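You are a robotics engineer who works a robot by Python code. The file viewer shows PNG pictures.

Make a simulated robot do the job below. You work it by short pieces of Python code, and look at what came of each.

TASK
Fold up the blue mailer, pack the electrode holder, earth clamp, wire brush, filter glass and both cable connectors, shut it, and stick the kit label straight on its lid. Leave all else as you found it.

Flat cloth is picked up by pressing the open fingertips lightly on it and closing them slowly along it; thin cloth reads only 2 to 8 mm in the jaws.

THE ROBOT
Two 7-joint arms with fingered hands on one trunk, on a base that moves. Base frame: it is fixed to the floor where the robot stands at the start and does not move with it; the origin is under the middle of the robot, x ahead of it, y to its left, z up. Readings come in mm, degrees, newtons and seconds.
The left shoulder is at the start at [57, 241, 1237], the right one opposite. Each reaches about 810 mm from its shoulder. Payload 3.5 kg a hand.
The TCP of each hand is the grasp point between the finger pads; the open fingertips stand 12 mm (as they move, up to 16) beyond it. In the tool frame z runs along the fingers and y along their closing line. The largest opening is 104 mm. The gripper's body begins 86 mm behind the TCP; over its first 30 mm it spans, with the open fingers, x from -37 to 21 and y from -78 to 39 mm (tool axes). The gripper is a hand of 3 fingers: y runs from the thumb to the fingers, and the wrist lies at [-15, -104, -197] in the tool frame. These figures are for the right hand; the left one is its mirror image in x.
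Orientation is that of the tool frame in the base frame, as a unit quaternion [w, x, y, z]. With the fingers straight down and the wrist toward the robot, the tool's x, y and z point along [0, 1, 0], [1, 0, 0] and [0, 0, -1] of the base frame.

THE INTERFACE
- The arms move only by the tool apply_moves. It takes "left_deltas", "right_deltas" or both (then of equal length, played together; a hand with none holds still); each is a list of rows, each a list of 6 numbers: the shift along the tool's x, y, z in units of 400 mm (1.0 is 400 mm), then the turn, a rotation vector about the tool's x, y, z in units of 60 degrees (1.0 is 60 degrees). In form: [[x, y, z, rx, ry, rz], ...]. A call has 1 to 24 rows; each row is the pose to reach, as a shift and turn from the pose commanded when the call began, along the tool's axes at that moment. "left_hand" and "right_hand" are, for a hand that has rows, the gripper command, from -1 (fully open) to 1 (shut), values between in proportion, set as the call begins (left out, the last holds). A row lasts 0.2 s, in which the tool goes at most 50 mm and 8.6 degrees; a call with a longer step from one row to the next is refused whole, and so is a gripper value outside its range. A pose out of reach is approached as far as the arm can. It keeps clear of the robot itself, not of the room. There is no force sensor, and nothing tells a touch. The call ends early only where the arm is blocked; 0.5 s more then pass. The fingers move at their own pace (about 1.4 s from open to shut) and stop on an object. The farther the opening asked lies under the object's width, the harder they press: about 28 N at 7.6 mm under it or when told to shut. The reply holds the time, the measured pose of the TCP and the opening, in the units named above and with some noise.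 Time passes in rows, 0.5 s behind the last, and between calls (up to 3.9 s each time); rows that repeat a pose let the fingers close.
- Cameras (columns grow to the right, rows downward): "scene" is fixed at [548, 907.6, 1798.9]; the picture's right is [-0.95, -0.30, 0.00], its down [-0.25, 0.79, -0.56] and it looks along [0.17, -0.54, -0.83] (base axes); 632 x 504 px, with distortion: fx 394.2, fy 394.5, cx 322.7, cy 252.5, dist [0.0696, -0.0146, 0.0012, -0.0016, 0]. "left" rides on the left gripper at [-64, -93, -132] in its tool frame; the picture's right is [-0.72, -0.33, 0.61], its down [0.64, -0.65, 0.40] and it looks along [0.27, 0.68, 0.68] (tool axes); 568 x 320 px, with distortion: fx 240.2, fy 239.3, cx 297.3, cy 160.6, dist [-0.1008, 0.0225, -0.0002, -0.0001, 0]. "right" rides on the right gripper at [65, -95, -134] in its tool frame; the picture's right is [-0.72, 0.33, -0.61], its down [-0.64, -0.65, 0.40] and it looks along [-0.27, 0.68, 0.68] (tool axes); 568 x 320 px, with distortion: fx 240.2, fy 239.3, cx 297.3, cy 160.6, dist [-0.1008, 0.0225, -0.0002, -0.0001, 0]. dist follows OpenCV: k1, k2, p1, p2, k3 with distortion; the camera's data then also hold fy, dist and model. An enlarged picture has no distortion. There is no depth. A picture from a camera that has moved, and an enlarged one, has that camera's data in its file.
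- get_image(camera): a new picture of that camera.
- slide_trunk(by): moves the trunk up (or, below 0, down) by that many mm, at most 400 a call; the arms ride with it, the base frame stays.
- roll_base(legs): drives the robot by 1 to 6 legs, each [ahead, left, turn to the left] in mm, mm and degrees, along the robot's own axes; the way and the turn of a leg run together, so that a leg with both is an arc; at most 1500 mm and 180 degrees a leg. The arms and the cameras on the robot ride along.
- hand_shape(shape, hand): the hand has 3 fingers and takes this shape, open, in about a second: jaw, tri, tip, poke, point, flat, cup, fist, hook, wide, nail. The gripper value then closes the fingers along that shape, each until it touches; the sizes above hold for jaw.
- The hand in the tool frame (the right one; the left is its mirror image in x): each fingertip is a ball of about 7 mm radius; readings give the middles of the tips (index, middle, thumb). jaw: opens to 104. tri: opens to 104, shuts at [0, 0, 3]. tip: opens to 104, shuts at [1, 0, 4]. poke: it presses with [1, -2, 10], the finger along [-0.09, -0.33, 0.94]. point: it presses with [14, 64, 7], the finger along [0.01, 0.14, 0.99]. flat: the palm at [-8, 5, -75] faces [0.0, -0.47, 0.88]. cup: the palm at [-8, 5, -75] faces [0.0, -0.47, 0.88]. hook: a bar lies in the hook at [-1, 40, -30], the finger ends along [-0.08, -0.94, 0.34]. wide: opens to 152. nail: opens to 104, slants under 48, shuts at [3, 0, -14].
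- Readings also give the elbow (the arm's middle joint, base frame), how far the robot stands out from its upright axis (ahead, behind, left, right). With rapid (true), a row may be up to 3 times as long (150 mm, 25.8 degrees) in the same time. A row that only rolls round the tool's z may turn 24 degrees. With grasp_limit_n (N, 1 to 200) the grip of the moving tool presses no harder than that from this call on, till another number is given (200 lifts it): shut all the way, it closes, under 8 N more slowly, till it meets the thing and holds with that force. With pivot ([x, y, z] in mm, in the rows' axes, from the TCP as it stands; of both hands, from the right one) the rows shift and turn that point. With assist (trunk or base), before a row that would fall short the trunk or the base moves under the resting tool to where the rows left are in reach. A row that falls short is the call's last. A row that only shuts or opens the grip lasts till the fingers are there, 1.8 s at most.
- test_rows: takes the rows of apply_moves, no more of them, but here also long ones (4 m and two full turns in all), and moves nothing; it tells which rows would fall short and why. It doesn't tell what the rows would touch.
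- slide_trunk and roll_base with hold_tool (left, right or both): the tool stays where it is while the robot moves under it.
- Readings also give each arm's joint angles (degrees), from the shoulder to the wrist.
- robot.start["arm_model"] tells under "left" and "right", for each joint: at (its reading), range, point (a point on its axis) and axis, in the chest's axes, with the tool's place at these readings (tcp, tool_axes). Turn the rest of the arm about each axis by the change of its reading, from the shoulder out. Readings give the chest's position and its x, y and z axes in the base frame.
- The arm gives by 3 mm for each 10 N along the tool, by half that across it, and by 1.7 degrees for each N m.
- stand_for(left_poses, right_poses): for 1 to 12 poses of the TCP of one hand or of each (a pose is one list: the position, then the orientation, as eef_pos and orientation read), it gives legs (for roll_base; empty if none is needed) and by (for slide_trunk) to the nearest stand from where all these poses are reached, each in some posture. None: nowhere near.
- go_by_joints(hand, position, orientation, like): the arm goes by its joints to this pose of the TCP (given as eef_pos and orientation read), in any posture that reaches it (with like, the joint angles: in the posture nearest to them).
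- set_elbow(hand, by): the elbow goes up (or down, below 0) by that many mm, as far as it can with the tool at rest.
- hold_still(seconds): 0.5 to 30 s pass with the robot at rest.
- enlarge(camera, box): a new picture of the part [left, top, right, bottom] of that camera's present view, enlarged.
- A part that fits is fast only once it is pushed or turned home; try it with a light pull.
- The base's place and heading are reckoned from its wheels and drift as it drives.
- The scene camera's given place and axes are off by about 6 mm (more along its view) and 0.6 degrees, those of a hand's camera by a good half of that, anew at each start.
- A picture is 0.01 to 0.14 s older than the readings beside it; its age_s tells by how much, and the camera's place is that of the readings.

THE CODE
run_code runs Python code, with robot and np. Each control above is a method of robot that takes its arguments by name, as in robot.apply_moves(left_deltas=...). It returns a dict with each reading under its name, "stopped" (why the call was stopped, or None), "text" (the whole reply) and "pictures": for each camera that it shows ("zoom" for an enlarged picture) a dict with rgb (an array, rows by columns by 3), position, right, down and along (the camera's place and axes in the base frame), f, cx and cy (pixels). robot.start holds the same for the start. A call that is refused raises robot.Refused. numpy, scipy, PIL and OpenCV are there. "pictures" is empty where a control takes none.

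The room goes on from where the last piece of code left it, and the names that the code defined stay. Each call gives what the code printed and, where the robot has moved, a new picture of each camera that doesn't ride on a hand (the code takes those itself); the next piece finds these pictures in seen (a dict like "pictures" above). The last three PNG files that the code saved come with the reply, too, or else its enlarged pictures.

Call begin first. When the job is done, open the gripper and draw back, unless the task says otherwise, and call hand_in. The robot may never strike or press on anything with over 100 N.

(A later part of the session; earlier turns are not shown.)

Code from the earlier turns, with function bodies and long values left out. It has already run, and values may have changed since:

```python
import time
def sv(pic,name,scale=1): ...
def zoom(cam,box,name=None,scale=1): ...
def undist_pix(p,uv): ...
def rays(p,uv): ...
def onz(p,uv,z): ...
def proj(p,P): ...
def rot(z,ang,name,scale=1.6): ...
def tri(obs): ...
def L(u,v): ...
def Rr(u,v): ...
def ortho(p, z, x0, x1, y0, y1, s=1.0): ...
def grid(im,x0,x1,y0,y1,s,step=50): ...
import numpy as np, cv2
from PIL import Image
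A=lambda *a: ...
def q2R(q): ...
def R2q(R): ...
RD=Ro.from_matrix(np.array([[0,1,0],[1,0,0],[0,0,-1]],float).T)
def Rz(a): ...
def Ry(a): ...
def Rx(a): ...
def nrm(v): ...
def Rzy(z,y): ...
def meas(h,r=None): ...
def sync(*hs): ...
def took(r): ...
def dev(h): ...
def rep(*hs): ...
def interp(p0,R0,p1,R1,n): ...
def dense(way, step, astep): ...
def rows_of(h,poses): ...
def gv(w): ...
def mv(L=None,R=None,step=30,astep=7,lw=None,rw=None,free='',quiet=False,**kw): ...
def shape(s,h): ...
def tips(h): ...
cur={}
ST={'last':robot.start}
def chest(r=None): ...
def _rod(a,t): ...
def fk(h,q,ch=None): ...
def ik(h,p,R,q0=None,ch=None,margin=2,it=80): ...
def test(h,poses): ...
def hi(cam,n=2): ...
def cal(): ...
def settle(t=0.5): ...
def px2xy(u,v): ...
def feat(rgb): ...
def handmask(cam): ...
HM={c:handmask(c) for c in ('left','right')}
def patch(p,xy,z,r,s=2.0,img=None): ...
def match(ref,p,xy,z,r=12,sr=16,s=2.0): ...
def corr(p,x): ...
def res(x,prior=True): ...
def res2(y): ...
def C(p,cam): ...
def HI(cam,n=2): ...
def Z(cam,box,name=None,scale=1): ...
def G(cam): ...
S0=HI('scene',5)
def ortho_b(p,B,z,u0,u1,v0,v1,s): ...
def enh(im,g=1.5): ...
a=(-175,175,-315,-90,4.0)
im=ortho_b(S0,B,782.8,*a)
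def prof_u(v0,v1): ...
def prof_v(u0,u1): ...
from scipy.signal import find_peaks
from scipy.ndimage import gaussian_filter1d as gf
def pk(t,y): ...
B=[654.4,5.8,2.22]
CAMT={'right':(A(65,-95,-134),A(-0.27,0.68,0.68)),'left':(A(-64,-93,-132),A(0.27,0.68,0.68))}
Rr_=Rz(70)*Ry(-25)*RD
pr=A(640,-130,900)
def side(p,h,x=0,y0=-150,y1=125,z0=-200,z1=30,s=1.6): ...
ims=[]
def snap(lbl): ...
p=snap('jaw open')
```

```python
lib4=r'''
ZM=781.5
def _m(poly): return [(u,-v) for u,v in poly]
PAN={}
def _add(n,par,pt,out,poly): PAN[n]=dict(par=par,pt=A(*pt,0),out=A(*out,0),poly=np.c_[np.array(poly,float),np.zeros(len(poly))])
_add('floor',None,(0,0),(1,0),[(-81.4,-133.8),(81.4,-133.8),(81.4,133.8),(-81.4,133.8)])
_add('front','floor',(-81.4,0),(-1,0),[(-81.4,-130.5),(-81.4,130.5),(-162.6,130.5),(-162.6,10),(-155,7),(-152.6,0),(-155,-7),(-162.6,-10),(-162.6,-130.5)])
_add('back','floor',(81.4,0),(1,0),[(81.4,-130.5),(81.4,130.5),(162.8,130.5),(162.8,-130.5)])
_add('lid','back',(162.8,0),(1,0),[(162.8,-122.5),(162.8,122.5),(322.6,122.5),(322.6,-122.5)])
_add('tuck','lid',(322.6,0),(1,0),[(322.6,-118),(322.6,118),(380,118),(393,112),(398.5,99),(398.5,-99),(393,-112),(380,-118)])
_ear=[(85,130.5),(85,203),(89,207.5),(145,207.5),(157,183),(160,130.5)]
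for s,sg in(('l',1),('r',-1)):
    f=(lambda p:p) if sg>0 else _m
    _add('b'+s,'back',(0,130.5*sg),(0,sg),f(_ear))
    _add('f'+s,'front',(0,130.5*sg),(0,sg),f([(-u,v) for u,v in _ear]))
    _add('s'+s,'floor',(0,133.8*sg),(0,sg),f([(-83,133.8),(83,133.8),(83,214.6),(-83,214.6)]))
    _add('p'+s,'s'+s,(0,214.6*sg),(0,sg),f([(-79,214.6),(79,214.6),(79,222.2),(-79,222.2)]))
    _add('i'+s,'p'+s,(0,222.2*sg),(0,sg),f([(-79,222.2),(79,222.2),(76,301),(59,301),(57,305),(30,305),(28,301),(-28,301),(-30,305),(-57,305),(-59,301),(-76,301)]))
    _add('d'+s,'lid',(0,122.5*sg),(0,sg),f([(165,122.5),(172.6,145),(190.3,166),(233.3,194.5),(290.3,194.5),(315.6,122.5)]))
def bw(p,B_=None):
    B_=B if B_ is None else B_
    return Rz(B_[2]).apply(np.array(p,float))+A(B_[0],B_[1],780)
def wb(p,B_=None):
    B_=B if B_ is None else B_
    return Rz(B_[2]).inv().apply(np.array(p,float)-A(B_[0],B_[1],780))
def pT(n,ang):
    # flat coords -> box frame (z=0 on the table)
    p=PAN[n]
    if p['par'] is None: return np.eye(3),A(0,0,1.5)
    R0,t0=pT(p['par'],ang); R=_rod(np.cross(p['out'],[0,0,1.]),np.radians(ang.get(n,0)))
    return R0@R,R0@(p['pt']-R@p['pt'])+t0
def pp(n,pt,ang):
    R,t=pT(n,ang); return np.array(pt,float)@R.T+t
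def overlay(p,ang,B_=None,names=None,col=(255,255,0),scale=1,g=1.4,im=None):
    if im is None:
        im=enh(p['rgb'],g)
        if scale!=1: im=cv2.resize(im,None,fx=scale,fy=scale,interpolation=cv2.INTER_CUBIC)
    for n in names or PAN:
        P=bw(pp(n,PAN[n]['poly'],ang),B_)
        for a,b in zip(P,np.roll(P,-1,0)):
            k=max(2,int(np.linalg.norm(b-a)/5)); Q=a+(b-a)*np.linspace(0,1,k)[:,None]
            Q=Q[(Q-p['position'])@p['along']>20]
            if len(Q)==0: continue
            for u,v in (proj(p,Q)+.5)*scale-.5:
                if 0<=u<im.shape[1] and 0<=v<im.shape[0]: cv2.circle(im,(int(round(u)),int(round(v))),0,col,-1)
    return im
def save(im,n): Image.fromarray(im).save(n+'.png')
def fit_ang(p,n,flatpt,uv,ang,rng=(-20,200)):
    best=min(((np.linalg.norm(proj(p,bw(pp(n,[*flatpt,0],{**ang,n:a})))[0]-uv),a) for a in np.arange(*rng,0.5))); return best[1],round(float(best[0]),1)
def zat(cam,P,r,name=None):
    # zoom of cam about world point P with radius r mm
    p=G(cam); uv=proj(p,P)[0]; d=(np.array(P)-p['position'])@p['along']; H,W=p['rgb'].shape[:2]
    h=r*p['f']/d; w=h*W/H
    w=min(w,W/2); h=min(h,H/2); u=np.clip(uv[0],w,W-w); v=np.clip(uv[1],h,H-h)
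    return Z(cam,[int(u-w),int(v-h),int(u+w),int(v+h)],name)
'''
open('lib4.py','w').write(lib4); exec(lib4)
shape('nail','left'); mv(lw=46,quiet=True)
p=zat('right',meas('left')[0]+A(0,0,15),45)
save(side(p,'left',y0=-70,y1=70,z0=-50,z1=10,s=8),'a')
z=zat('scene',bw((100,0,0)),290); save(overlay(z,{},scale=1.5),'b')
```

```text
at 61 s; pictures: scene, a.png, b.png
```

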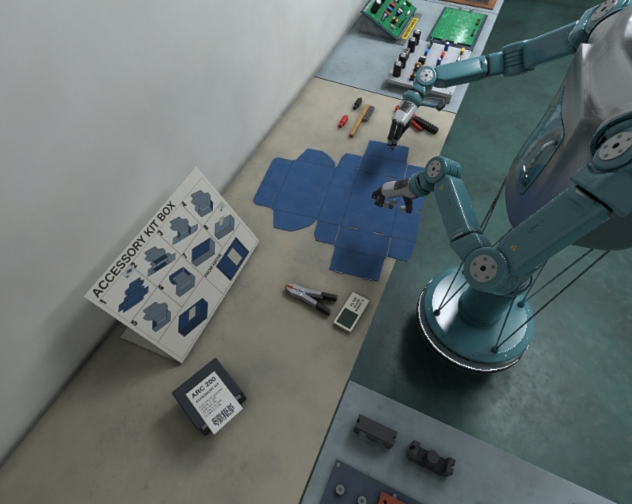

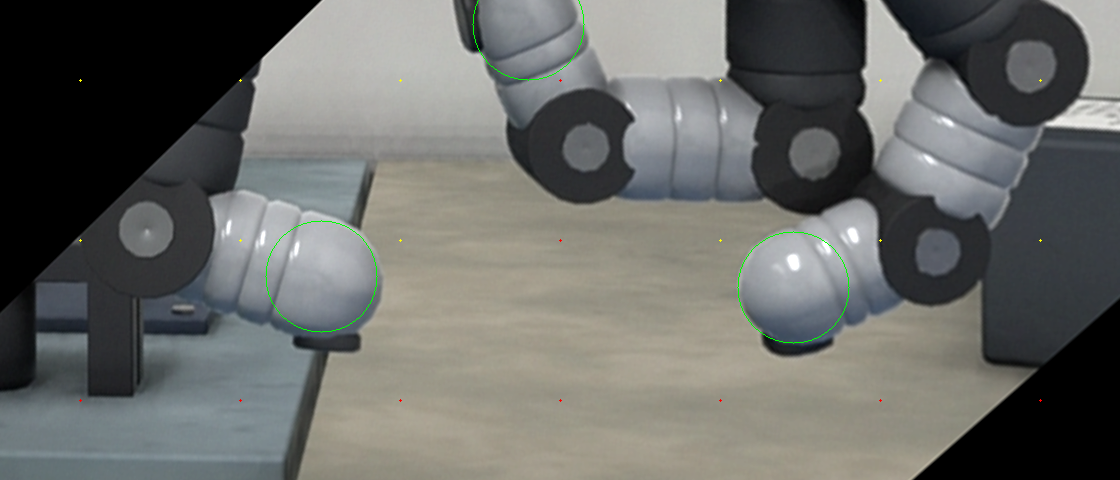

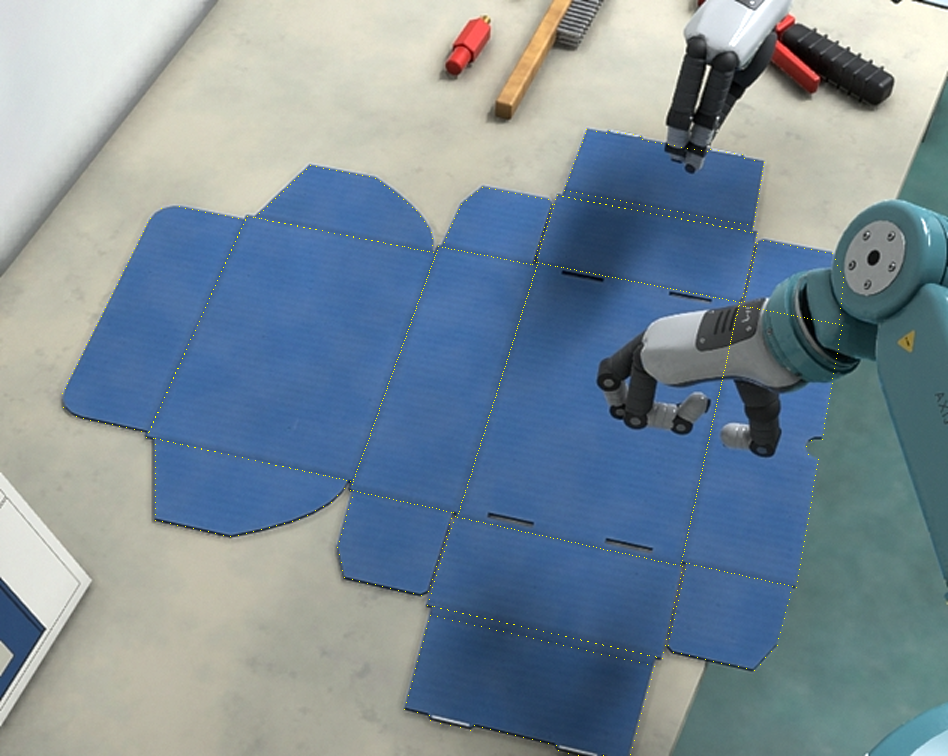

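```python
def tp(P,R,t): return (np.array(P,float)-R.apply(t),R)
def fine(*hs,tol=1.2):
    tg={h:cur[h] for h in hs}
    if all(np.linalg.norm(dev(h)[0])<tol for h in hs): return
    for h in hs: cur[h]=(cur[h][0]+0.8*dev(h)[0], meas(h)[1])
    mv(L=tg.get('left'),R=tg.get('right'),quiet=True)
shape('point','left')
TPL=A(-13.7,64,-1.3); TPR=A(13.7,64,-1.3)
RL=Rz(-25)*Ry(-45)*RD
def arc_front(th,r,v,off=8.5):
    t=np.radians(th); return bw((-81.4-r*np.cos(t)-off*np.sin(t),v,1.5+r*np.sin(t)-off*np.cos(t)))
way=[tp(bw((-150,120,90)),RL,TPL),tp(bw((-195,90,20)),RL,TPL),tp(bw((-185,80,-18)),RL,TPL)]
print(test('left',way))
print(test('right',[(bw((20,-50,40)),Rz(50)*RD)]))
```

```text
every row is in reach
left fingertips at the last pose, as now bent (base frame): [[469.0, 78.0, 761.0], [400.0, 137.0, 746.0], [430.0, 91.0, 757.0]]
every row is in reach
right fingertips at the last pose, as now bent (base frame): [[673.0, -36.0, 816.0], [683.0, -47.0, 817.0], [676.0, -44.0, 819.0]]
at 63 s; pictures: scene
```

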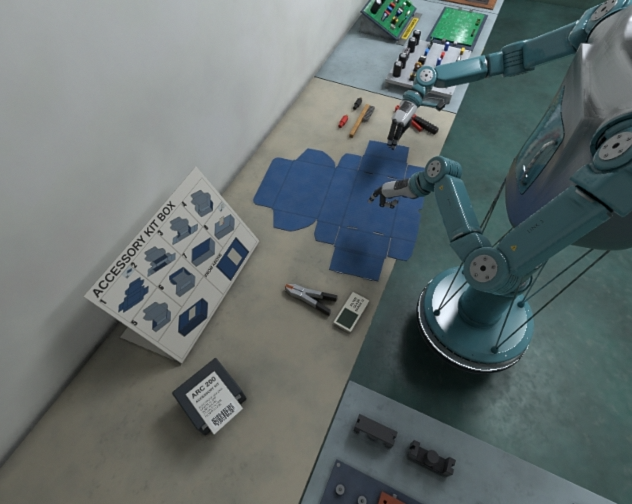

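```python
mv(L=way,free='l')
mv(L=tp(bw((-152,80,-14)),RL,TPL),step=10); fine('left'); print(wb(tips('left')))
mv(R=(bw((0,-170,90)),Rz(80)*Ry(-15)*RD),free='r')
sv(HI('right',2),'a'); sv(HI('left',2),'b')
```

```text
L pos [433.4 111.7 713.5] dev [ 1.4  2.  -2.3] ang [0.4 0.  0. ] w 0.2 j [   2   27  -73   65 -116  -56  149]
L pos [467.5 111.  721.5] dev [ 2.5 -0.   1.7] ang [-0.1 -0.   0.2] w 0.2 j [   5   27  -73   65 -115  -53  149]
[[-154.5   80.1  -13.9]
 [-222.3  142.3  -24.3]
 [-192.9   95.7  -19.4]]
R pos [ 660.5 -162.7  870.1] dev [-0.5  1.4  0.1] ang [0.  0.4 0.1] w 0.1 j [ 47  30 -51  57 104 -61 -83]
at 69 s; pictures: scene, a.png, b.png
```

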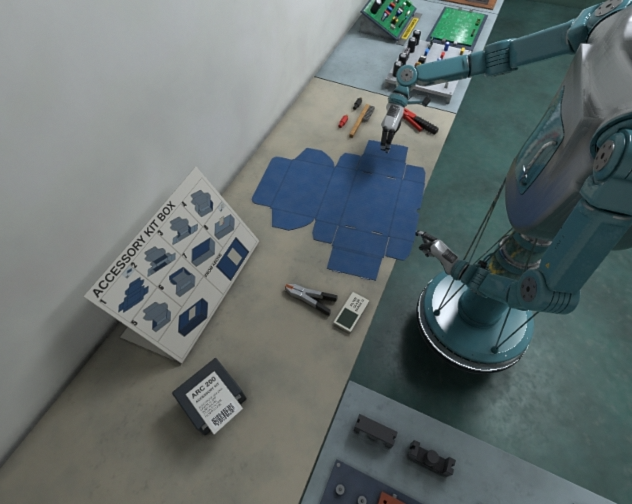

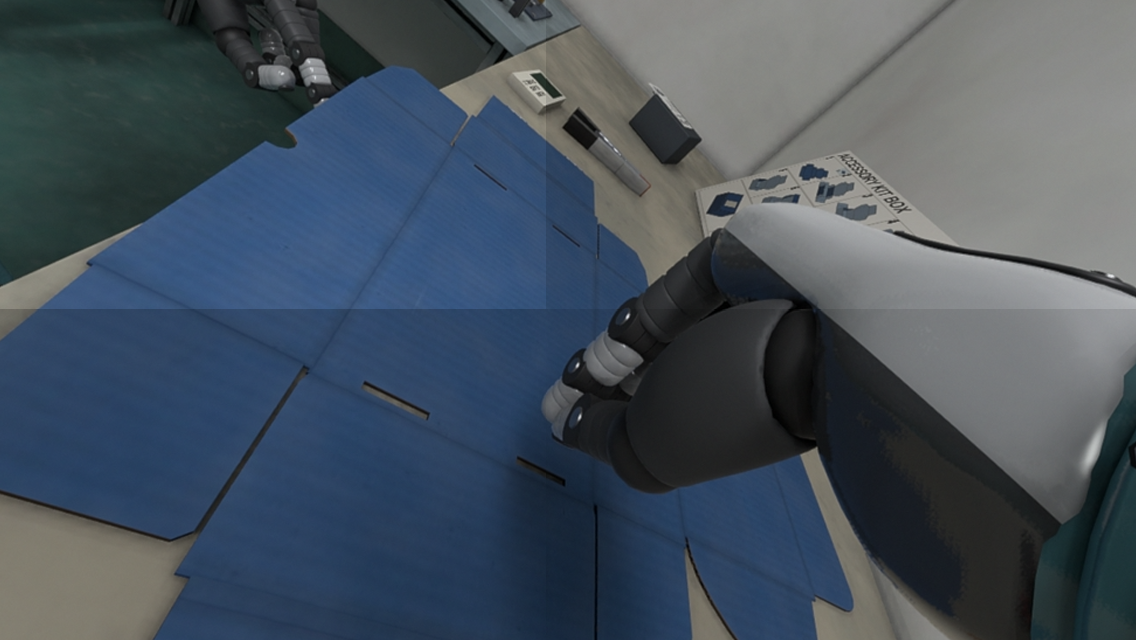

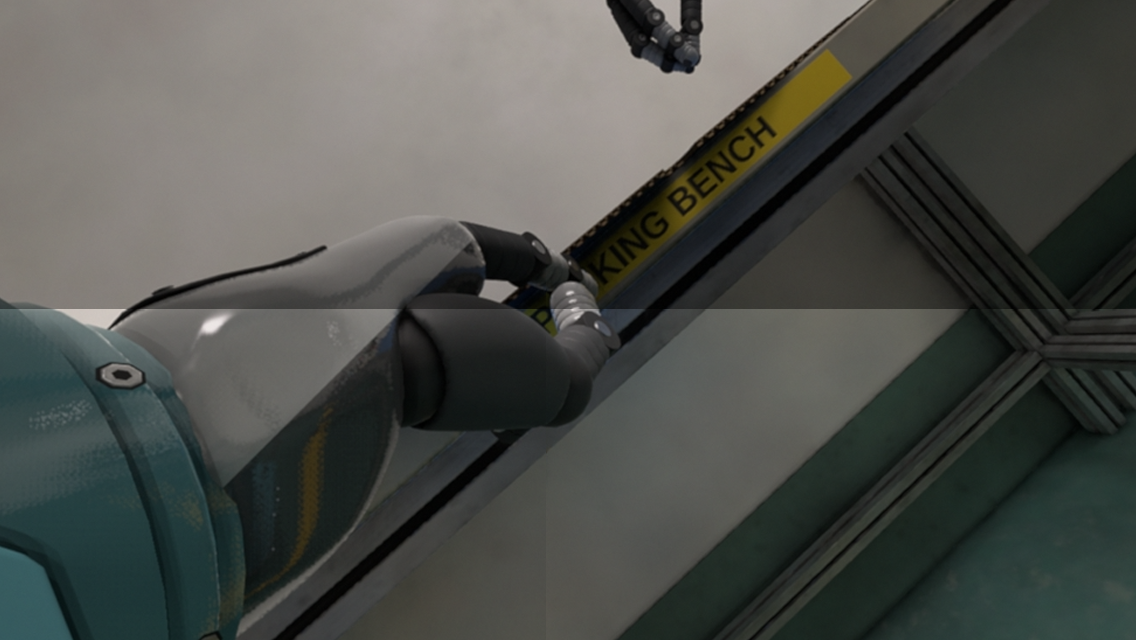

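```python
z=zat('scene',bw((80,0,0)),260); save(overlay(z,{},scale=1.5),'c')
mv(L=tp(bw((-152,80,22)),RL,TPL),step=8); print(wb(tips('left')))
z=zat('scene',bw((80,0,0)),260); save(overlay(z,{},scale=1.5),'a')
save(overlay(HI('right',2),{}),'b')
```

```text
L pos [464.2 108.2 755.4] dev [-0.8 -2.8 -0.4] ang [-0.1  0.  -0.4] w 95.9 j [   2   33  -70   79 -111  -49  141]
[[-153.8   77.7   19.7]
 [-222.2  139.3   10.5]
 [-192.8   92.7   15.3]]
at 71 s; pictures: scene, c.png, a.png, b.png
```

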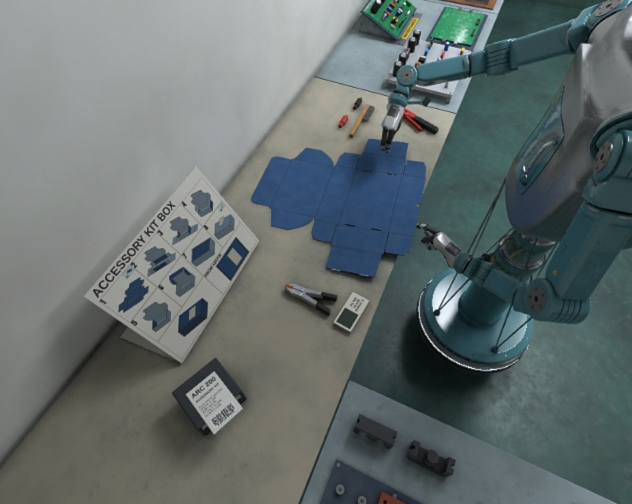

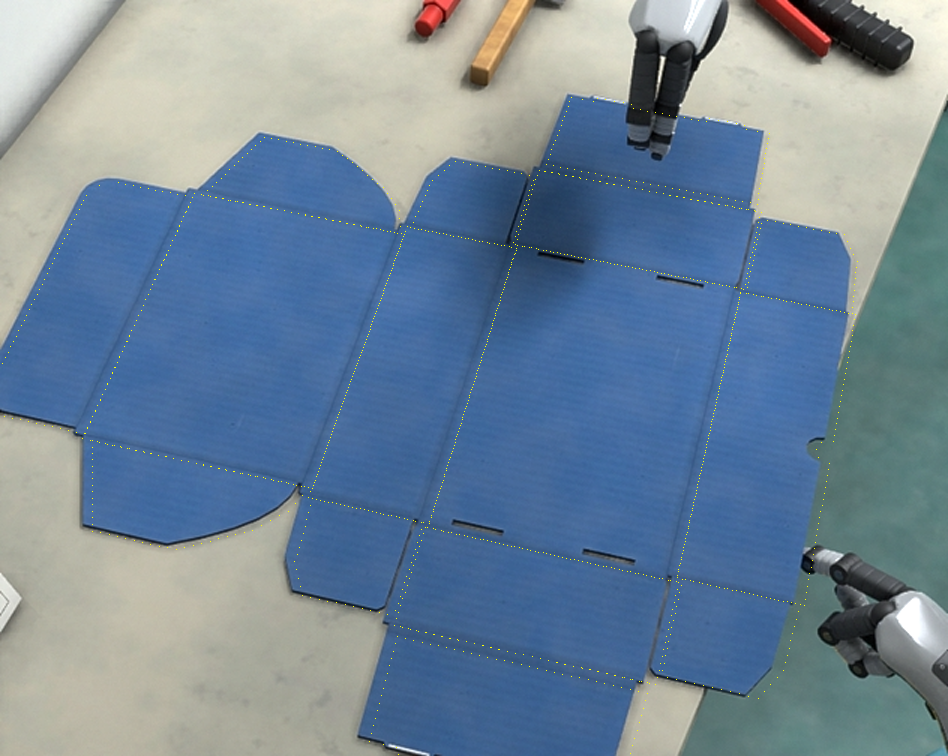

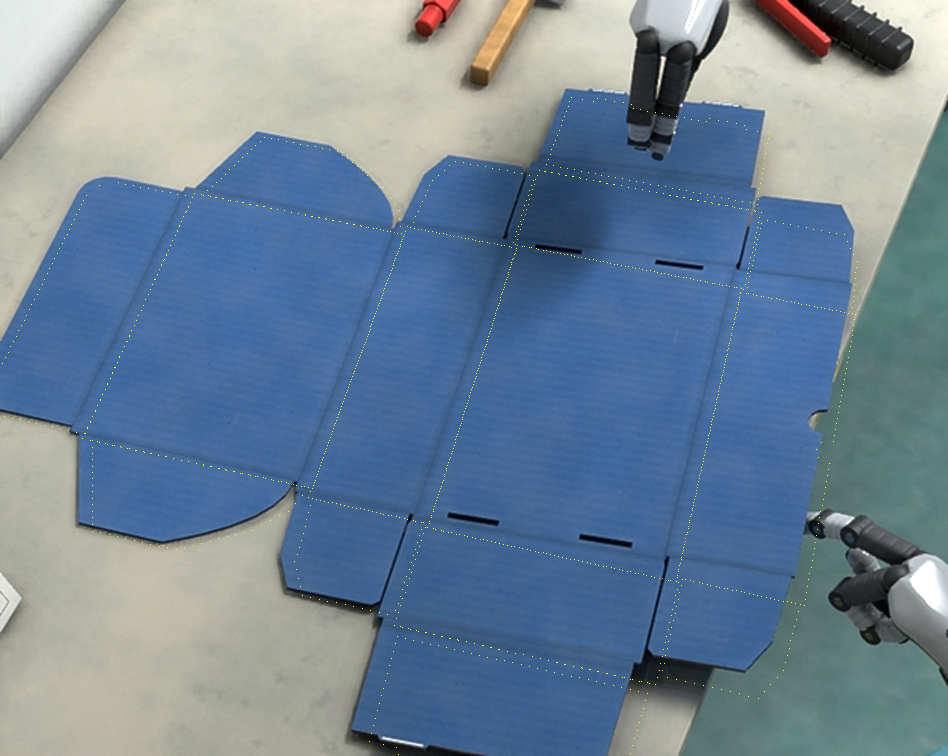

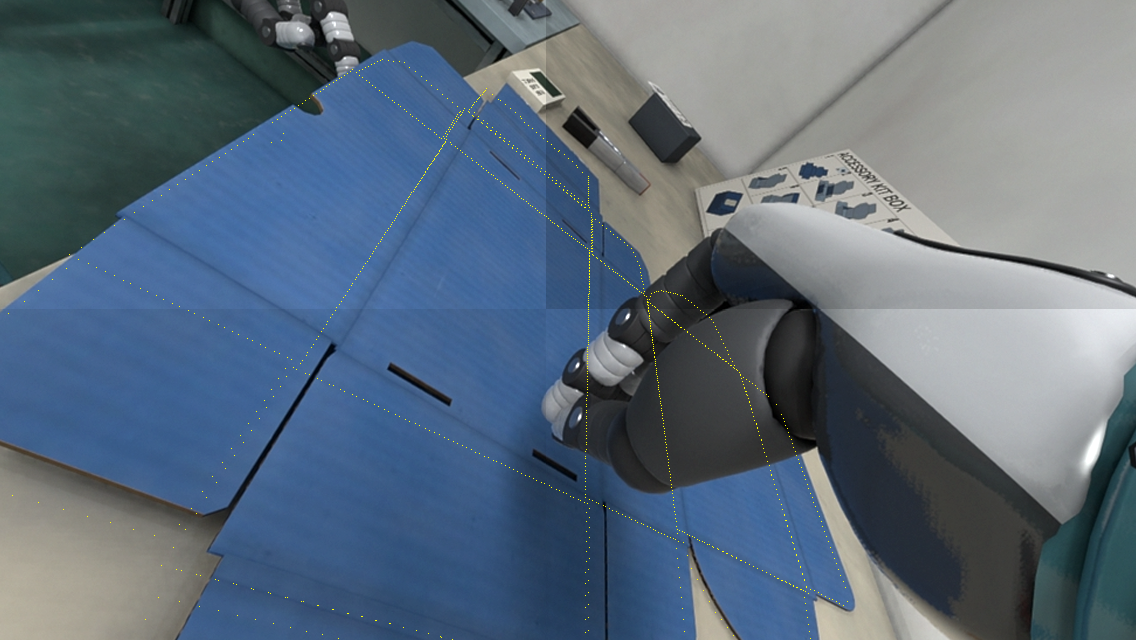

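```python
mv(L=tp(bw((-152,80,-22)),RL,TPL),step=8); print(wb(tips('left')))
lib5=r'''
from scipy.optimize import minimize
def classes(p):
    f=cv2.GaussianBlur(p['rgb'],(0,0),0.7).astype(np.float32)+3; s=f.sum(2)
    br=(f[...,2]-f[...,0])/s; bg=(f[...,2]-f[...,1])/s
    blue=np.clip((br-0.10)/0.06,0,1)*np.clip((bg-0.06)/0.04,0,1)
    beige=np.clip((-br-0.005)/0.015,0,1)*(s>120)
    return blue.astype(np.float32),beige.astype(np.float32)
def sil(p,ang,B_,names=None,ss=2):
    H,W=p['rgb'].shape[:2]; m=np.zeros((H*ss,W*ss),np.uint8)
    for n in names or PAN:
        for dz in(-1.3,1.3):
            P=bw(pp(n,PAN[n]['poly']+[0,0,dz],ang),B_); d=(P-p['position'])@p['along']-25
            if (d<0).any():
                Q=[]
                for i in range(len(P)):
                    j=(i+1)%len(P)
                    if d[i]>=0: Q.append(P[i])
                    if d[i]*d[j]<0: Q.append(P[i]+(P[j]-P[i])*d[i]/(d[i]-d[j]))
                if len(Q)<3: continue
                P=np.array(Q)
            cv2.fillPoly(m,[np.round((((proj(p,P)+.5)*ss-.5))*8).astype(np.int32)],255,cv2.LINE_8,3)
    return cv2.resize(m,(W,H),interpolation=cv2.INTER_AREA).astype(np.float32)/255
def fit(ps,keys,ang=None,B_=None,steps=(6,3,1.5,0.7,0.35)):
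    ang=dict(ANG if ang is None else ang); B_=list(B if B_ is None else B_)
    cl=[classes(p) for p in ps]; ws=[]
    for p,(b,g) in zip(ps,cl):
        w=g-b
        if p.get('cam') in HM and w.shape==HM[p['cam']].shape: w=w*(1-HM[p['cam']])
        ws.append(w)
    def un(x):
        a=dict(ang); b=list(B_)
        for k,v in zip(keys,x):
            if k in('x','y','yaw'): b[('x','y','yaw').index(k)]+=v*(0.3 if k=='yaw' else 1)
            else: a[k]=a.get(k,0)+v
        return a,b
    def cost(x):
        a,b=un(x); return sum(float((sil(p,a,b)*w).sum()) for p,w in zip(ps,ws))
    x=np.zeros(len(keys)); c=cost(x)
    for st in steps:
        for it in range(12):
            imp=False
            for i in range(len(x)):
                for sg in(1,-1):
                    while True:
                        y=x.copy(); y[i]+=sg*st; cy=cost(y)
                        if cy<c-1e-6: x,c,imp=y,cy,True
                        else: break
            if not imp: break
    a,b=un(x); return {k:round(float(v),1) for k,v in a.items()},[round(float(v),2) for v in b]
def SZ(r=270,c=(60,0,30)): return zat('scene',bw(c),r)
'''
open('lib5.py','w').write(lib5); exec(lib5)
ANG={}
z=SZ(); t=time.time(); ANG,B=fit([z],['x','y','yaw']); print(B,time.time()-t)
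save(overlay(z,ANG,scale=1.5),'a')
```

```text
L pos [465.1 109.9 710.6] dev [ 0.1 -1.1 -1.2] ang [-0.2 -0.1 -0.4] w 95.9 j [   6   26  -74   61 -116  -54  152]
[[-152.9   78.5  -25.6]
 [-221.3  141.   -34.4]
 [-191.8   94.5  -29.5]]
[665.25, 4.65, 1.67] 0.5121049880981445
at 72 s; pictures: scene, a.png
```

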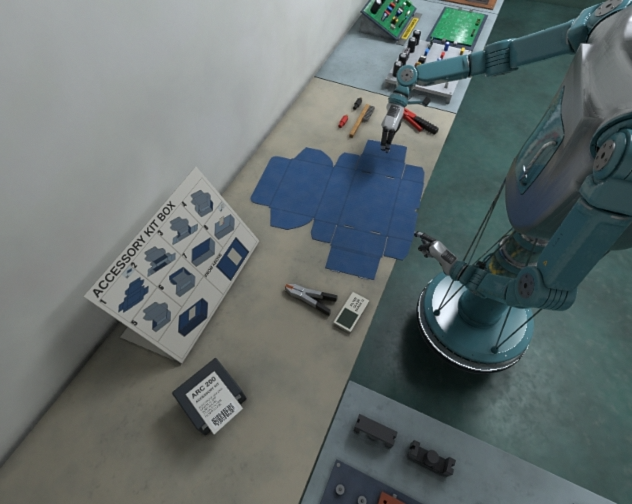

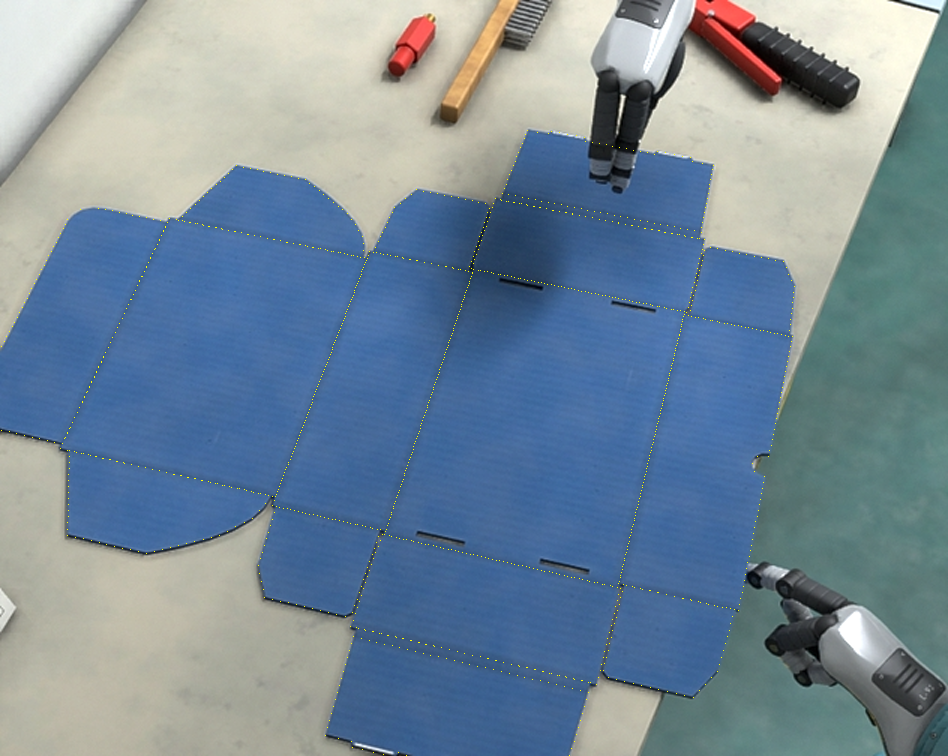

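```python
def press(h,P,R=None,depth=2.0,zc=794.0,step=10):
    # bring the TCP over P, then down till it stands 'depth' under the contact height
    kw=lambda p:{('L' if h=='left' else 'R'):p}
    mv(**kw((A(P[0],P[1],zc+12),R)),quiet=True); sync(h)
    mv(**kw((A(P[0],P[1],zc+5),R)),quiet=True); sync(h)
    mv(**kw((A(P[0],P[1],zc-depth),R)),step=step)
mv(L=tp(bw((-165,85,-30)),RL,TPL),quiet=True)
press('right',bw((10,-30,0)),Rz(55)*RD,depth=2.5)
mv(R=(cur['right'][0]+A(-25,0,0),None),step=6)
z=SZ(); ANG,B=fit([z],['x','y','yaw']); print(B)
save(overlay(z,ANG),'a')
```

```text
R pos [676.2 -25.4 796.1] dev [ 0.1 -0.4  4.6] ang [0.  0.1 0.1] w 0.1 j [ 51   9 -70  50  66 -36 -26]
R pos [651.8 -23.6 794.1] dev [0.7 1.4 2.6] ang [ 0.  -0.3 -0.2] w 0.1 j [ 49  14 -73  60  59 -36 -15]
[665.25, 4.65, 1.67]
at 77 s; pictures: scene, a.png
```

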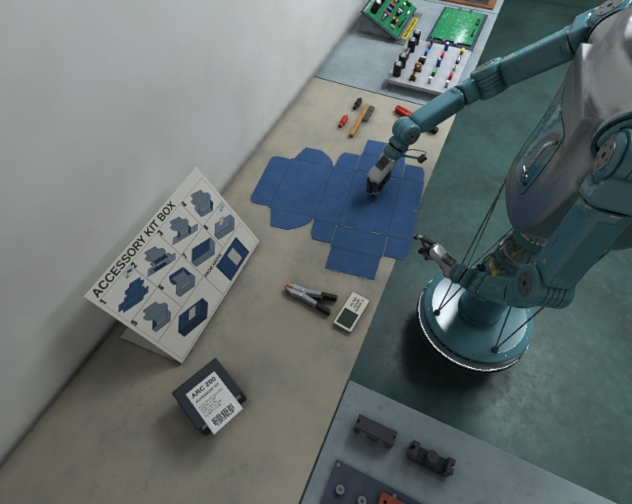

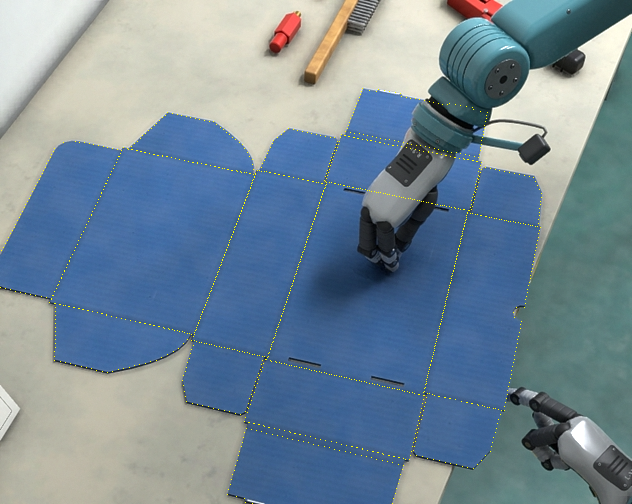

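```python
mv(R=(cur['right'][0]+A(0,0,-3),None),step=6); print(ST['last']['right_fingertips'], wb(tips('right')))
mv(R=(cur['right'][0]+A(-20,0,0),None),step=5); print(wb(tips('right')))
z=SZ(); ANG,B=fit([z],['x','y','yaw']); print(B)
zat('scene',meas('right')[0],60,'a');
```

```text
R pos [651.2 -23.  792.5] dev [0.1 2.  4. ] ang [ 0.2 -0.2 -0.1] w 0.1 j [ 49  14 -73  60  60 -36 -16]
[[6.6, 2.3, 4.3], [-8.1, 1.0, 2.5], [-0.6, -1.4, 0.3]] [[-18.8 -21.4   8.2]
 [ -7.8 -31.3  10. ]
 [-15.2 -28.7  12.2]]
R pos [634.3 -22.5 795.1] dev [3.2 2.5 6.6] ang [ 0.1 -0.3 -0.1] w 0.1 j [ 47  16 -73  66  54 -37 -10]
[[-34.8 -20.   11.2]
 [-24.6 -30.3  12.6]
 [-32.1 -27.7  14.8]]
[663.75, 5.0, 1.67]
at 79 s; pictures: scene, a.png
```

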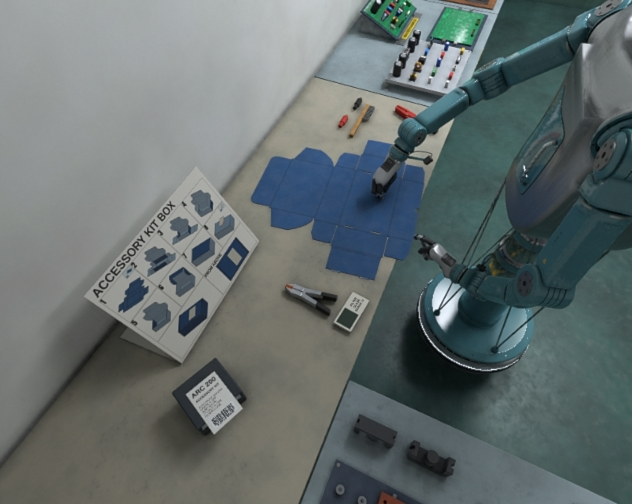

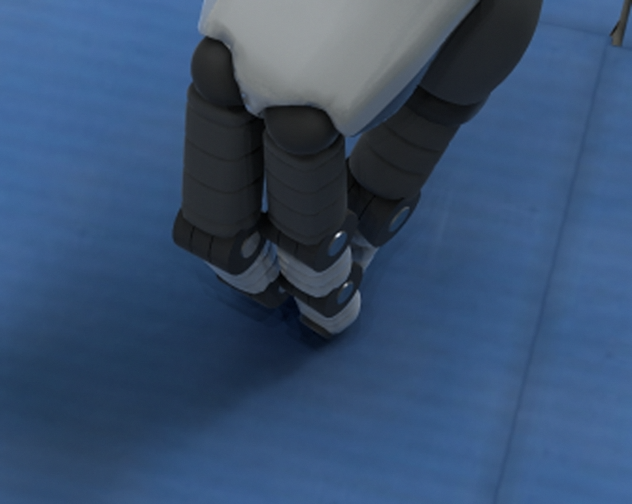

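```python
mv(R=(cur['right'][0]+A(0,0,25),None),quiet=True,free='r')
RR=Rz(70)*Ry(1)*RD
mv(R=(bw((15,-20,35)),RR),rw=95,quiet=True); settle(0.6); sync('right'); print(ST['last']['right_fingertips'])
press('right',bw((15,-20,0)),RR,depth=3.5,zc=793.5); print(wb(tips('right')))
mv(R=(cur['right'][0]+A(-25,0,0),None),step=5); print(wb(tips('right')))
z=SZ(); ANG,B=fit([z],['x','y','yaw']); print(B)
save(overlay(z,ANG),'a')
```

```text
[[6.5, 55.1, 4.4], [-10.5, 54.9, 4.6], [-0.1, -55.1, 2.3]]
R pos [679.  -13.8 795.1] dev [-0.3  0.8  5.1] ang [ 0.3 -0.1 -0. ] w 93.4 j [ 55   1 -66  31  84 -43 -60]
[[ 29.   34.3  10. ]
 [ 45.2  27.2  10.5]
 [ -5.6 -70.5  13.5]]
R pos [653.5 -12.5 794.4] dev [-0.8  2.1  4.4] ang [ 0.7 -0.5 -0.3] w 94.9 j [ 51   8 -70  48  78 -42 -47]
[[  3.8  36.3   9.8]
 [ 19.9  30.8  10.4]
 [-31.3 -68.3  12.3]]
[663.4, 5.0, 1.67]
at 84 s; pictures: scene, a.png
```

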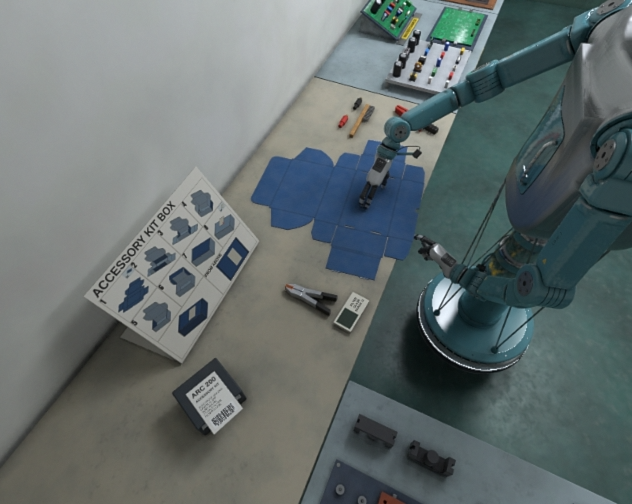

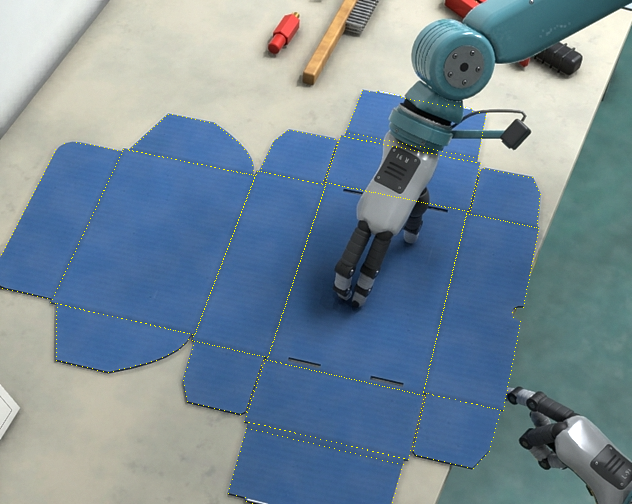

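```python
mv(L=(cur['left'][0]+A(-50,20,10),None),quiet=True)
shape('flat','left'); print(ST['last']['left_fingertips']); sync('left')
TFL=A(11.2,102.3,-15.7); TFR=A(-11.2,102.3,-15.7)
RL=Rz(-8)*Ry(-28)*RD
way=[tp(bw((-190,115,-20)),RL,TFL)]
print(test('left',way))
mv(L=way,free='l')
mv(L=tp(bw((-151,115,-18)),RL,TFL),step=10); print(wb(tips('left')))
mv(L=[tp(bw((-151,115,0)),RL,TFL)]+[tp(arc_front(t,r,115),RL,TFL) for t,r in((15,66),(25,62),(35,60),(50,60))],step=8); print(wb(tips('left')))
z=SZ(); ANG,B=fit([z],['x','y','yaw','front'],{'front':50}); print(ANG,B)
save(overlay(z,ANG,scale=1.5),'a')
```

```text
[[-11.3, 91.5, -20.4], [10.8, 102.2, -14.6], [-41.6, 56.6, -47.5]]
left hand would fall short: row 1 (row 1: the arm would meet the robot's body; short by 9.0 mm and 7.0 degrees; the last pose is in reach with the trunk moved by -50.0 mm; with assist the robot looks for a place from which the rows are in reach)
left fingertips at the last pose, as now bent (base frame): [[457.0, 93.0, 763.0], [470.0, 114.0, 764.0], [409.0, 69.0, 771.0]]
L pos [393.3 121.7 704.3] dev [6.9 6.8 6.2] ang [-1.2 -4.6 -4.8] w 95.9 j [ -9  27 -65  78 -98 -51 129]
L pos [426.8 113.2 699.9] dev [ 1.4 -2.8 -0.2] ang [-0.  -0.2 -0. ] w 95.9 j [ -8  23 -60  79 -87 -47 118]
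[[-163.1   90.3  -12.2]
 [-148.6  111.2  -12.9]
 [-212.5   70.8  -11.4]]
L pos [449.  114.2 758.6] dev [-0.9 -2.5 -1.5] ang [-0.2  0.5  0.3] w 0.1 j [-10  28 -55  96 -73 -45 100]
[[-140.    92.5   45.6]
 [-126.   113.8   43.8]
 [-189.1   71.5   47.2]]
{'front': 43.2} [666.05, 5.7, 0.77]
at 91 s; pictures: scene, a.png
```

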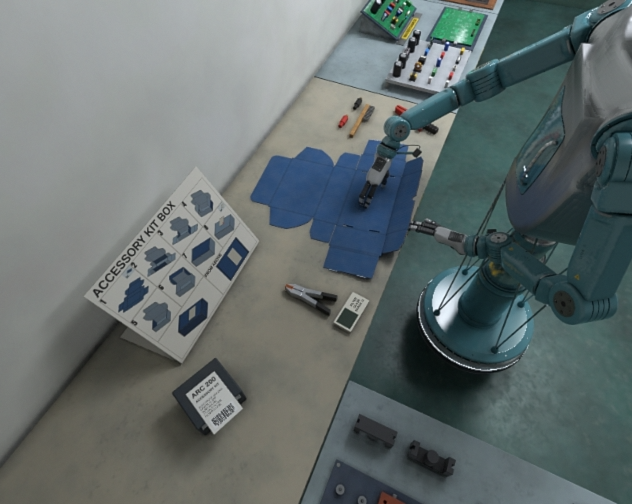

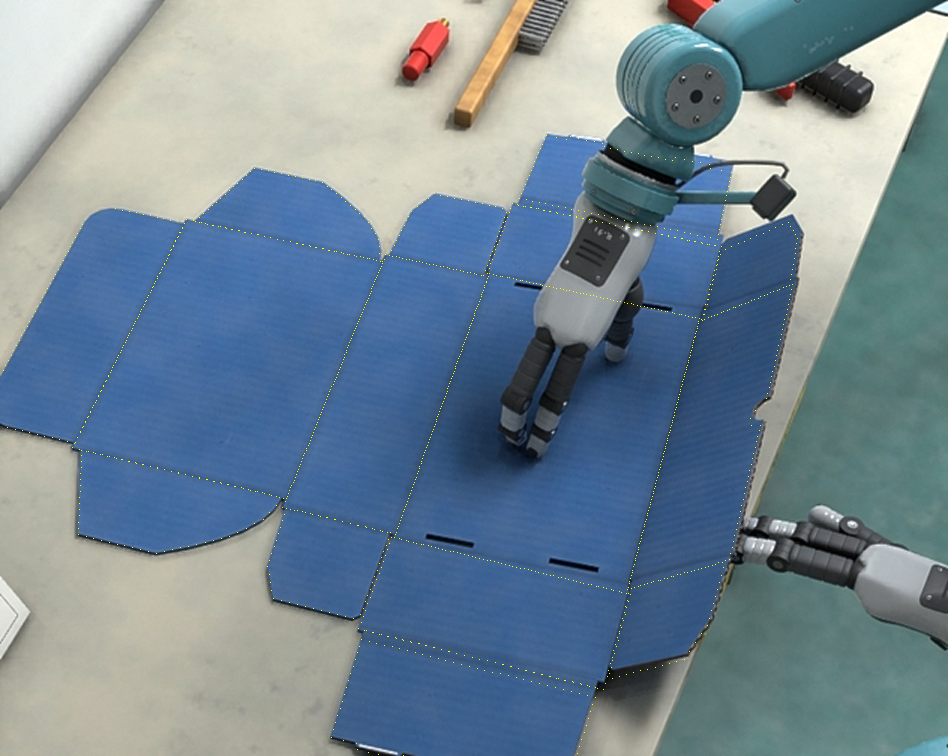

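```python
mv(L=[tp(arc_front(t,r,110),RL,TFL) for t,r in((35,62),(20,66),(12,68))],step=8); print(wb(tips('left')))
z=SZ(); ANG,B=fit([z],['x','y','yaw','front'],{'front':25}); print(ANG,B)
save(overlay(z,ANG,scale=1.5),'a')
```

```text
L pos [432.  113.1 725.7] dev [ 0.8 -1.   0.3] ang [-0.1  0.2 -0.1] w 0.1 j [-10  25 -57  87 -82 -46 110]
[[-161.6   88.    13. ]
 [-146.6  108.5   12.5]
 [-210.6   66.6   14.3]]
{'front': 24.6} [664.55, 6.15, 0.98]
at 93 s; pictures: scene, a.png
```

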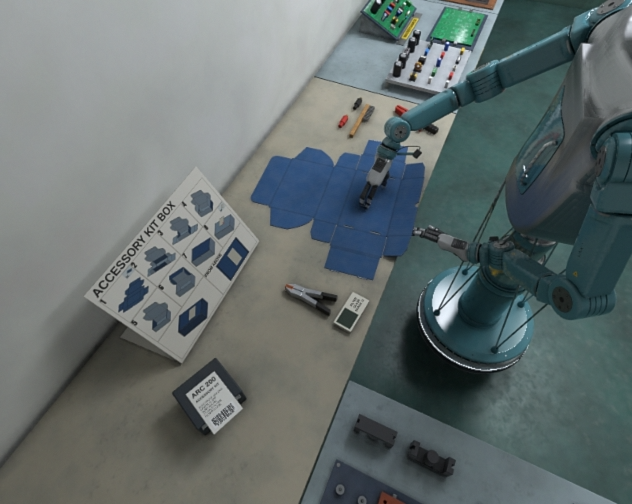

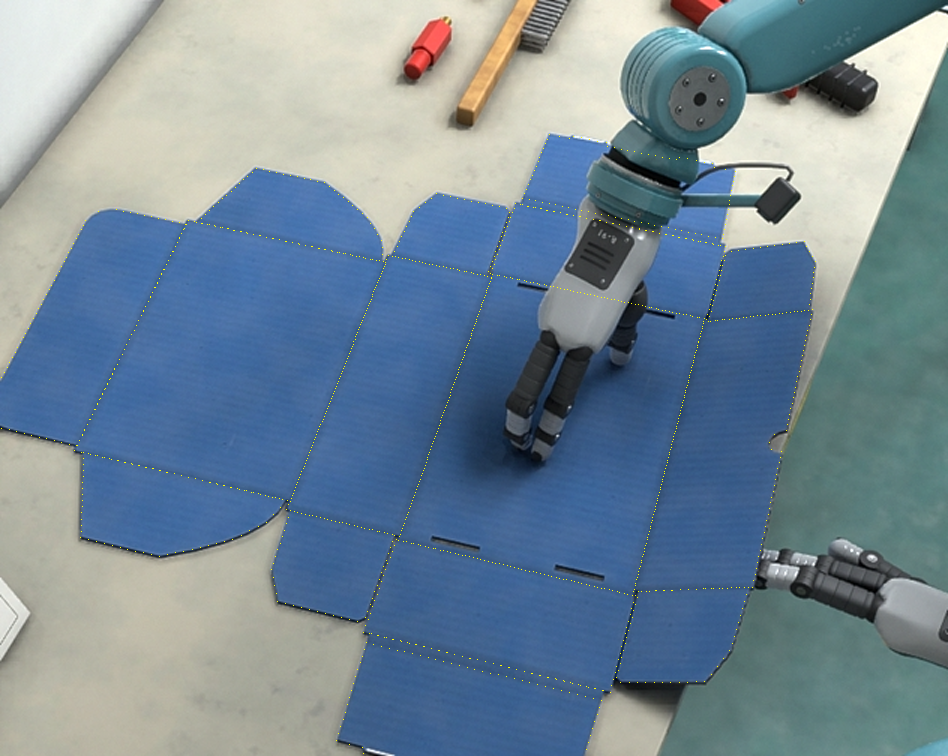

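```python
RL2=Rz(-25)*Ry(-25)*RD
way=[tp(arc_front(22,66,100),RL,TFL),tp(arc_front(35,64,85),RL2,TFL)]+[tp(arc_front(t,62,75),RL2,TFL) for t in (50,60,70,80,90,100,110)]
print(test('left',way)[:300])
mv(L=way,step=8); print(wb(tips('left')))
z=SZ(); ANG,B=fit([z],['x','y','yaw','front'],{'front':108}); print(ANG,B)
save(overlay(z,ANG,scale=1.5),'a')
mv(L=[tp(arc_front(t,62,75),RL2,TFL) for t in (100,90,80,70,60)],step=8); print(wb(tips('left')))
z=SZ(); ANG,B=fit([z],['x','y','yaw','front'],{'front':88}); print(ANG,B)
save(overlay(z,ANG,scale=1.5),'b')
```

```text
every row is in reach
left fingertips at the last pose, as now bent (base frame): [[579.0, 62.0, 848.0], [598.0, 78.0, 853.0], [526.0, 55.0, 852.0]]
L pos [514.  103.7 788.2] dev [ 1.7 -2.5  3. ] ang [-0.2 -0.7 -0.3] w 0.1 j [  5  36 -58 100 -49 -29  82]
[[ -85.7   56.1   72.6]
 [ -65.3   70.4   81.4]
 [-138.8   50.3   75.5]]
{'front': 102.0} [672.05, 6.85, -0.37]
L pos [473.5 105.1 782.4] dev [ 3.5 -3.8  8.9] ang [-0.8 -2.5 -0.4] w 0.1 j [ -3  36 -56 102 -63 -29  91]
[[-137.2   55.    69.3]
 [-117.2   70.5   75.7]
 [-190.3   48.1   70.6]]
{'front': 97.8} [670.55, 6.5, -0.37]
at 100 s; pictures: scene, a.png, b.png
```

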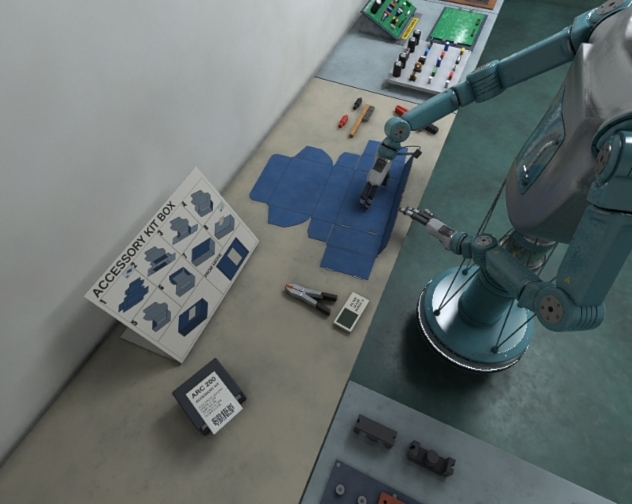

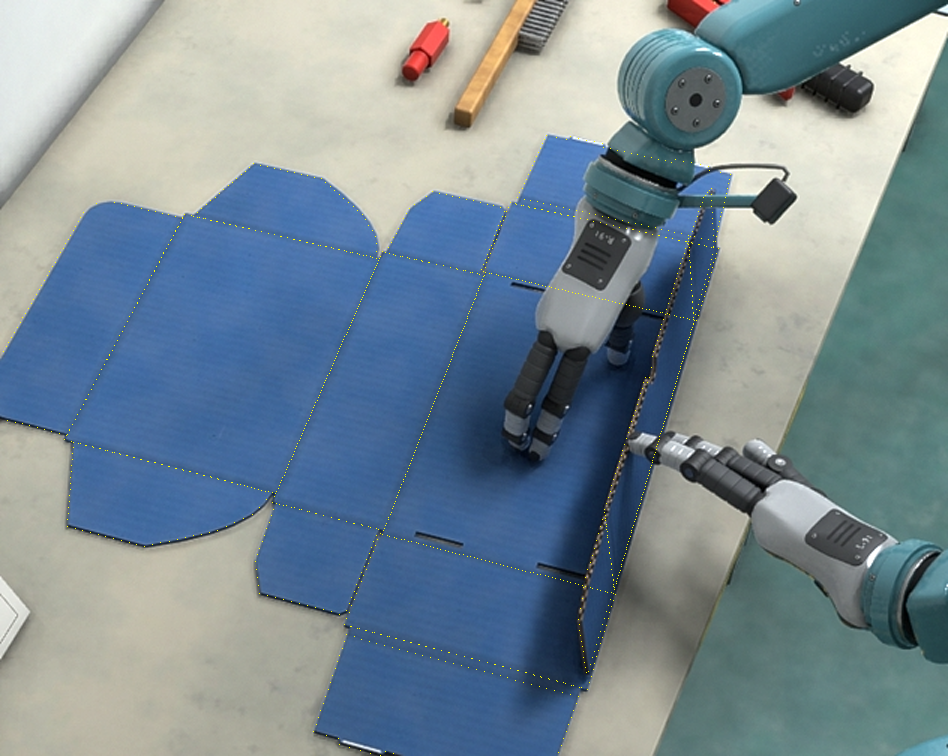

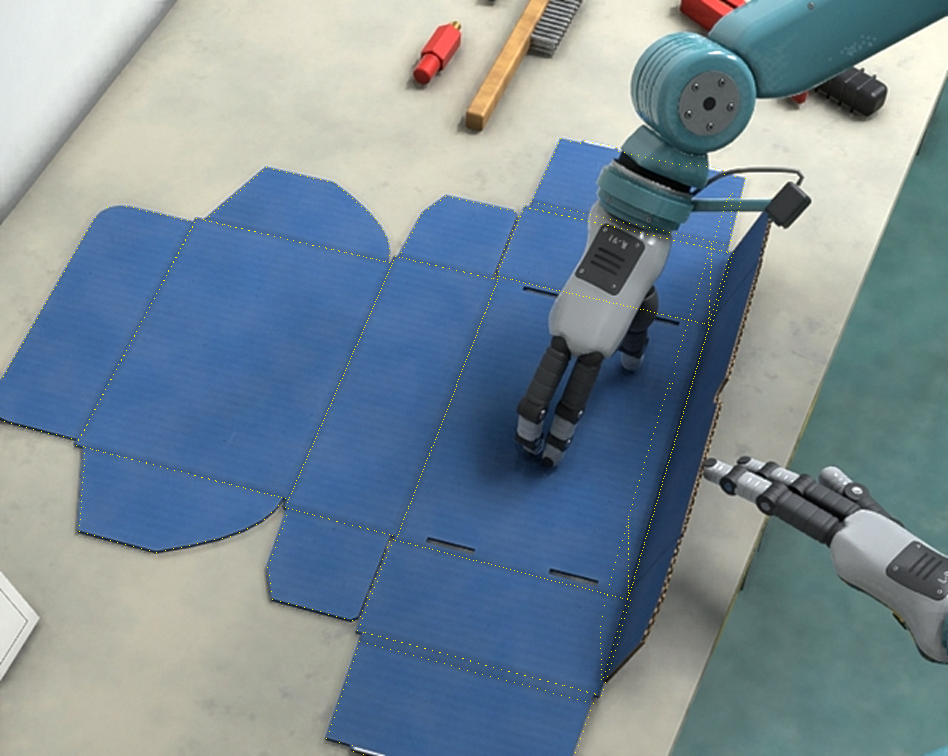

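```python
print(ST['last']['text'])
print(wb(cur['left'][0]+cur['left'][1].apply(TFL)))
zat('scene',tips('left')[1],70,'a'); sv(HI('left',2),'b')
```

```text
time: 100.4
left_eef_pos: [473.5, 105.1, 782.4]
left_orientation: [0.2, 0.821, 0.518, 0.13]
left_gripper_width: 0.1
left_shape: flat
left_fingertips: [[-11.4, 96.5, -25.1], [11.2, 109.7, -25.3], [-40.1, 57.2, -47.3]]
left_joint angles: [-3.0, 36.4, -56.4, 101.6, -63.3, -29.4, 90.7]
left_elbow: [173.4, 399.0, 1042.0]
right_eef_pos: [653.8, -11.7, 794.6]
right_orientation: [0.002, 0.173, 0.985, -0.001]
right_gripper_width: 94.8
right_shape: jaw
right_fingertips: [[6.5, 55.1, 4.4], [-10.5, 53.6, 3.9], [-0.5, -56.5, 2.6]]
right_joint angles: [51.3, 7.9, -69.6, 47.1, 78.4, -41.8, -48.4]
right_elbow: [417.4, -257.7, 1100.2]
left joints allow a turn about the tool's z of: [290.0, -90.0]
trunk travel left (down, up): [-393.0, 361.0]
robot x, y, heading: [144.5, -1.2, -0.1]
stands out: [552.0, 240.0, 476.0, 331.0]
chest position: [167.4, 0.1, 1299.6]
chest axes: [[0.9979, -0.0039, -0.0639], [0.0039, 1.0, 0.0001], [0.0639, -0.0004, 0.998]]
[-118.3   75.4   50.9]
at 100 s; pictures: a.png, b.png
```

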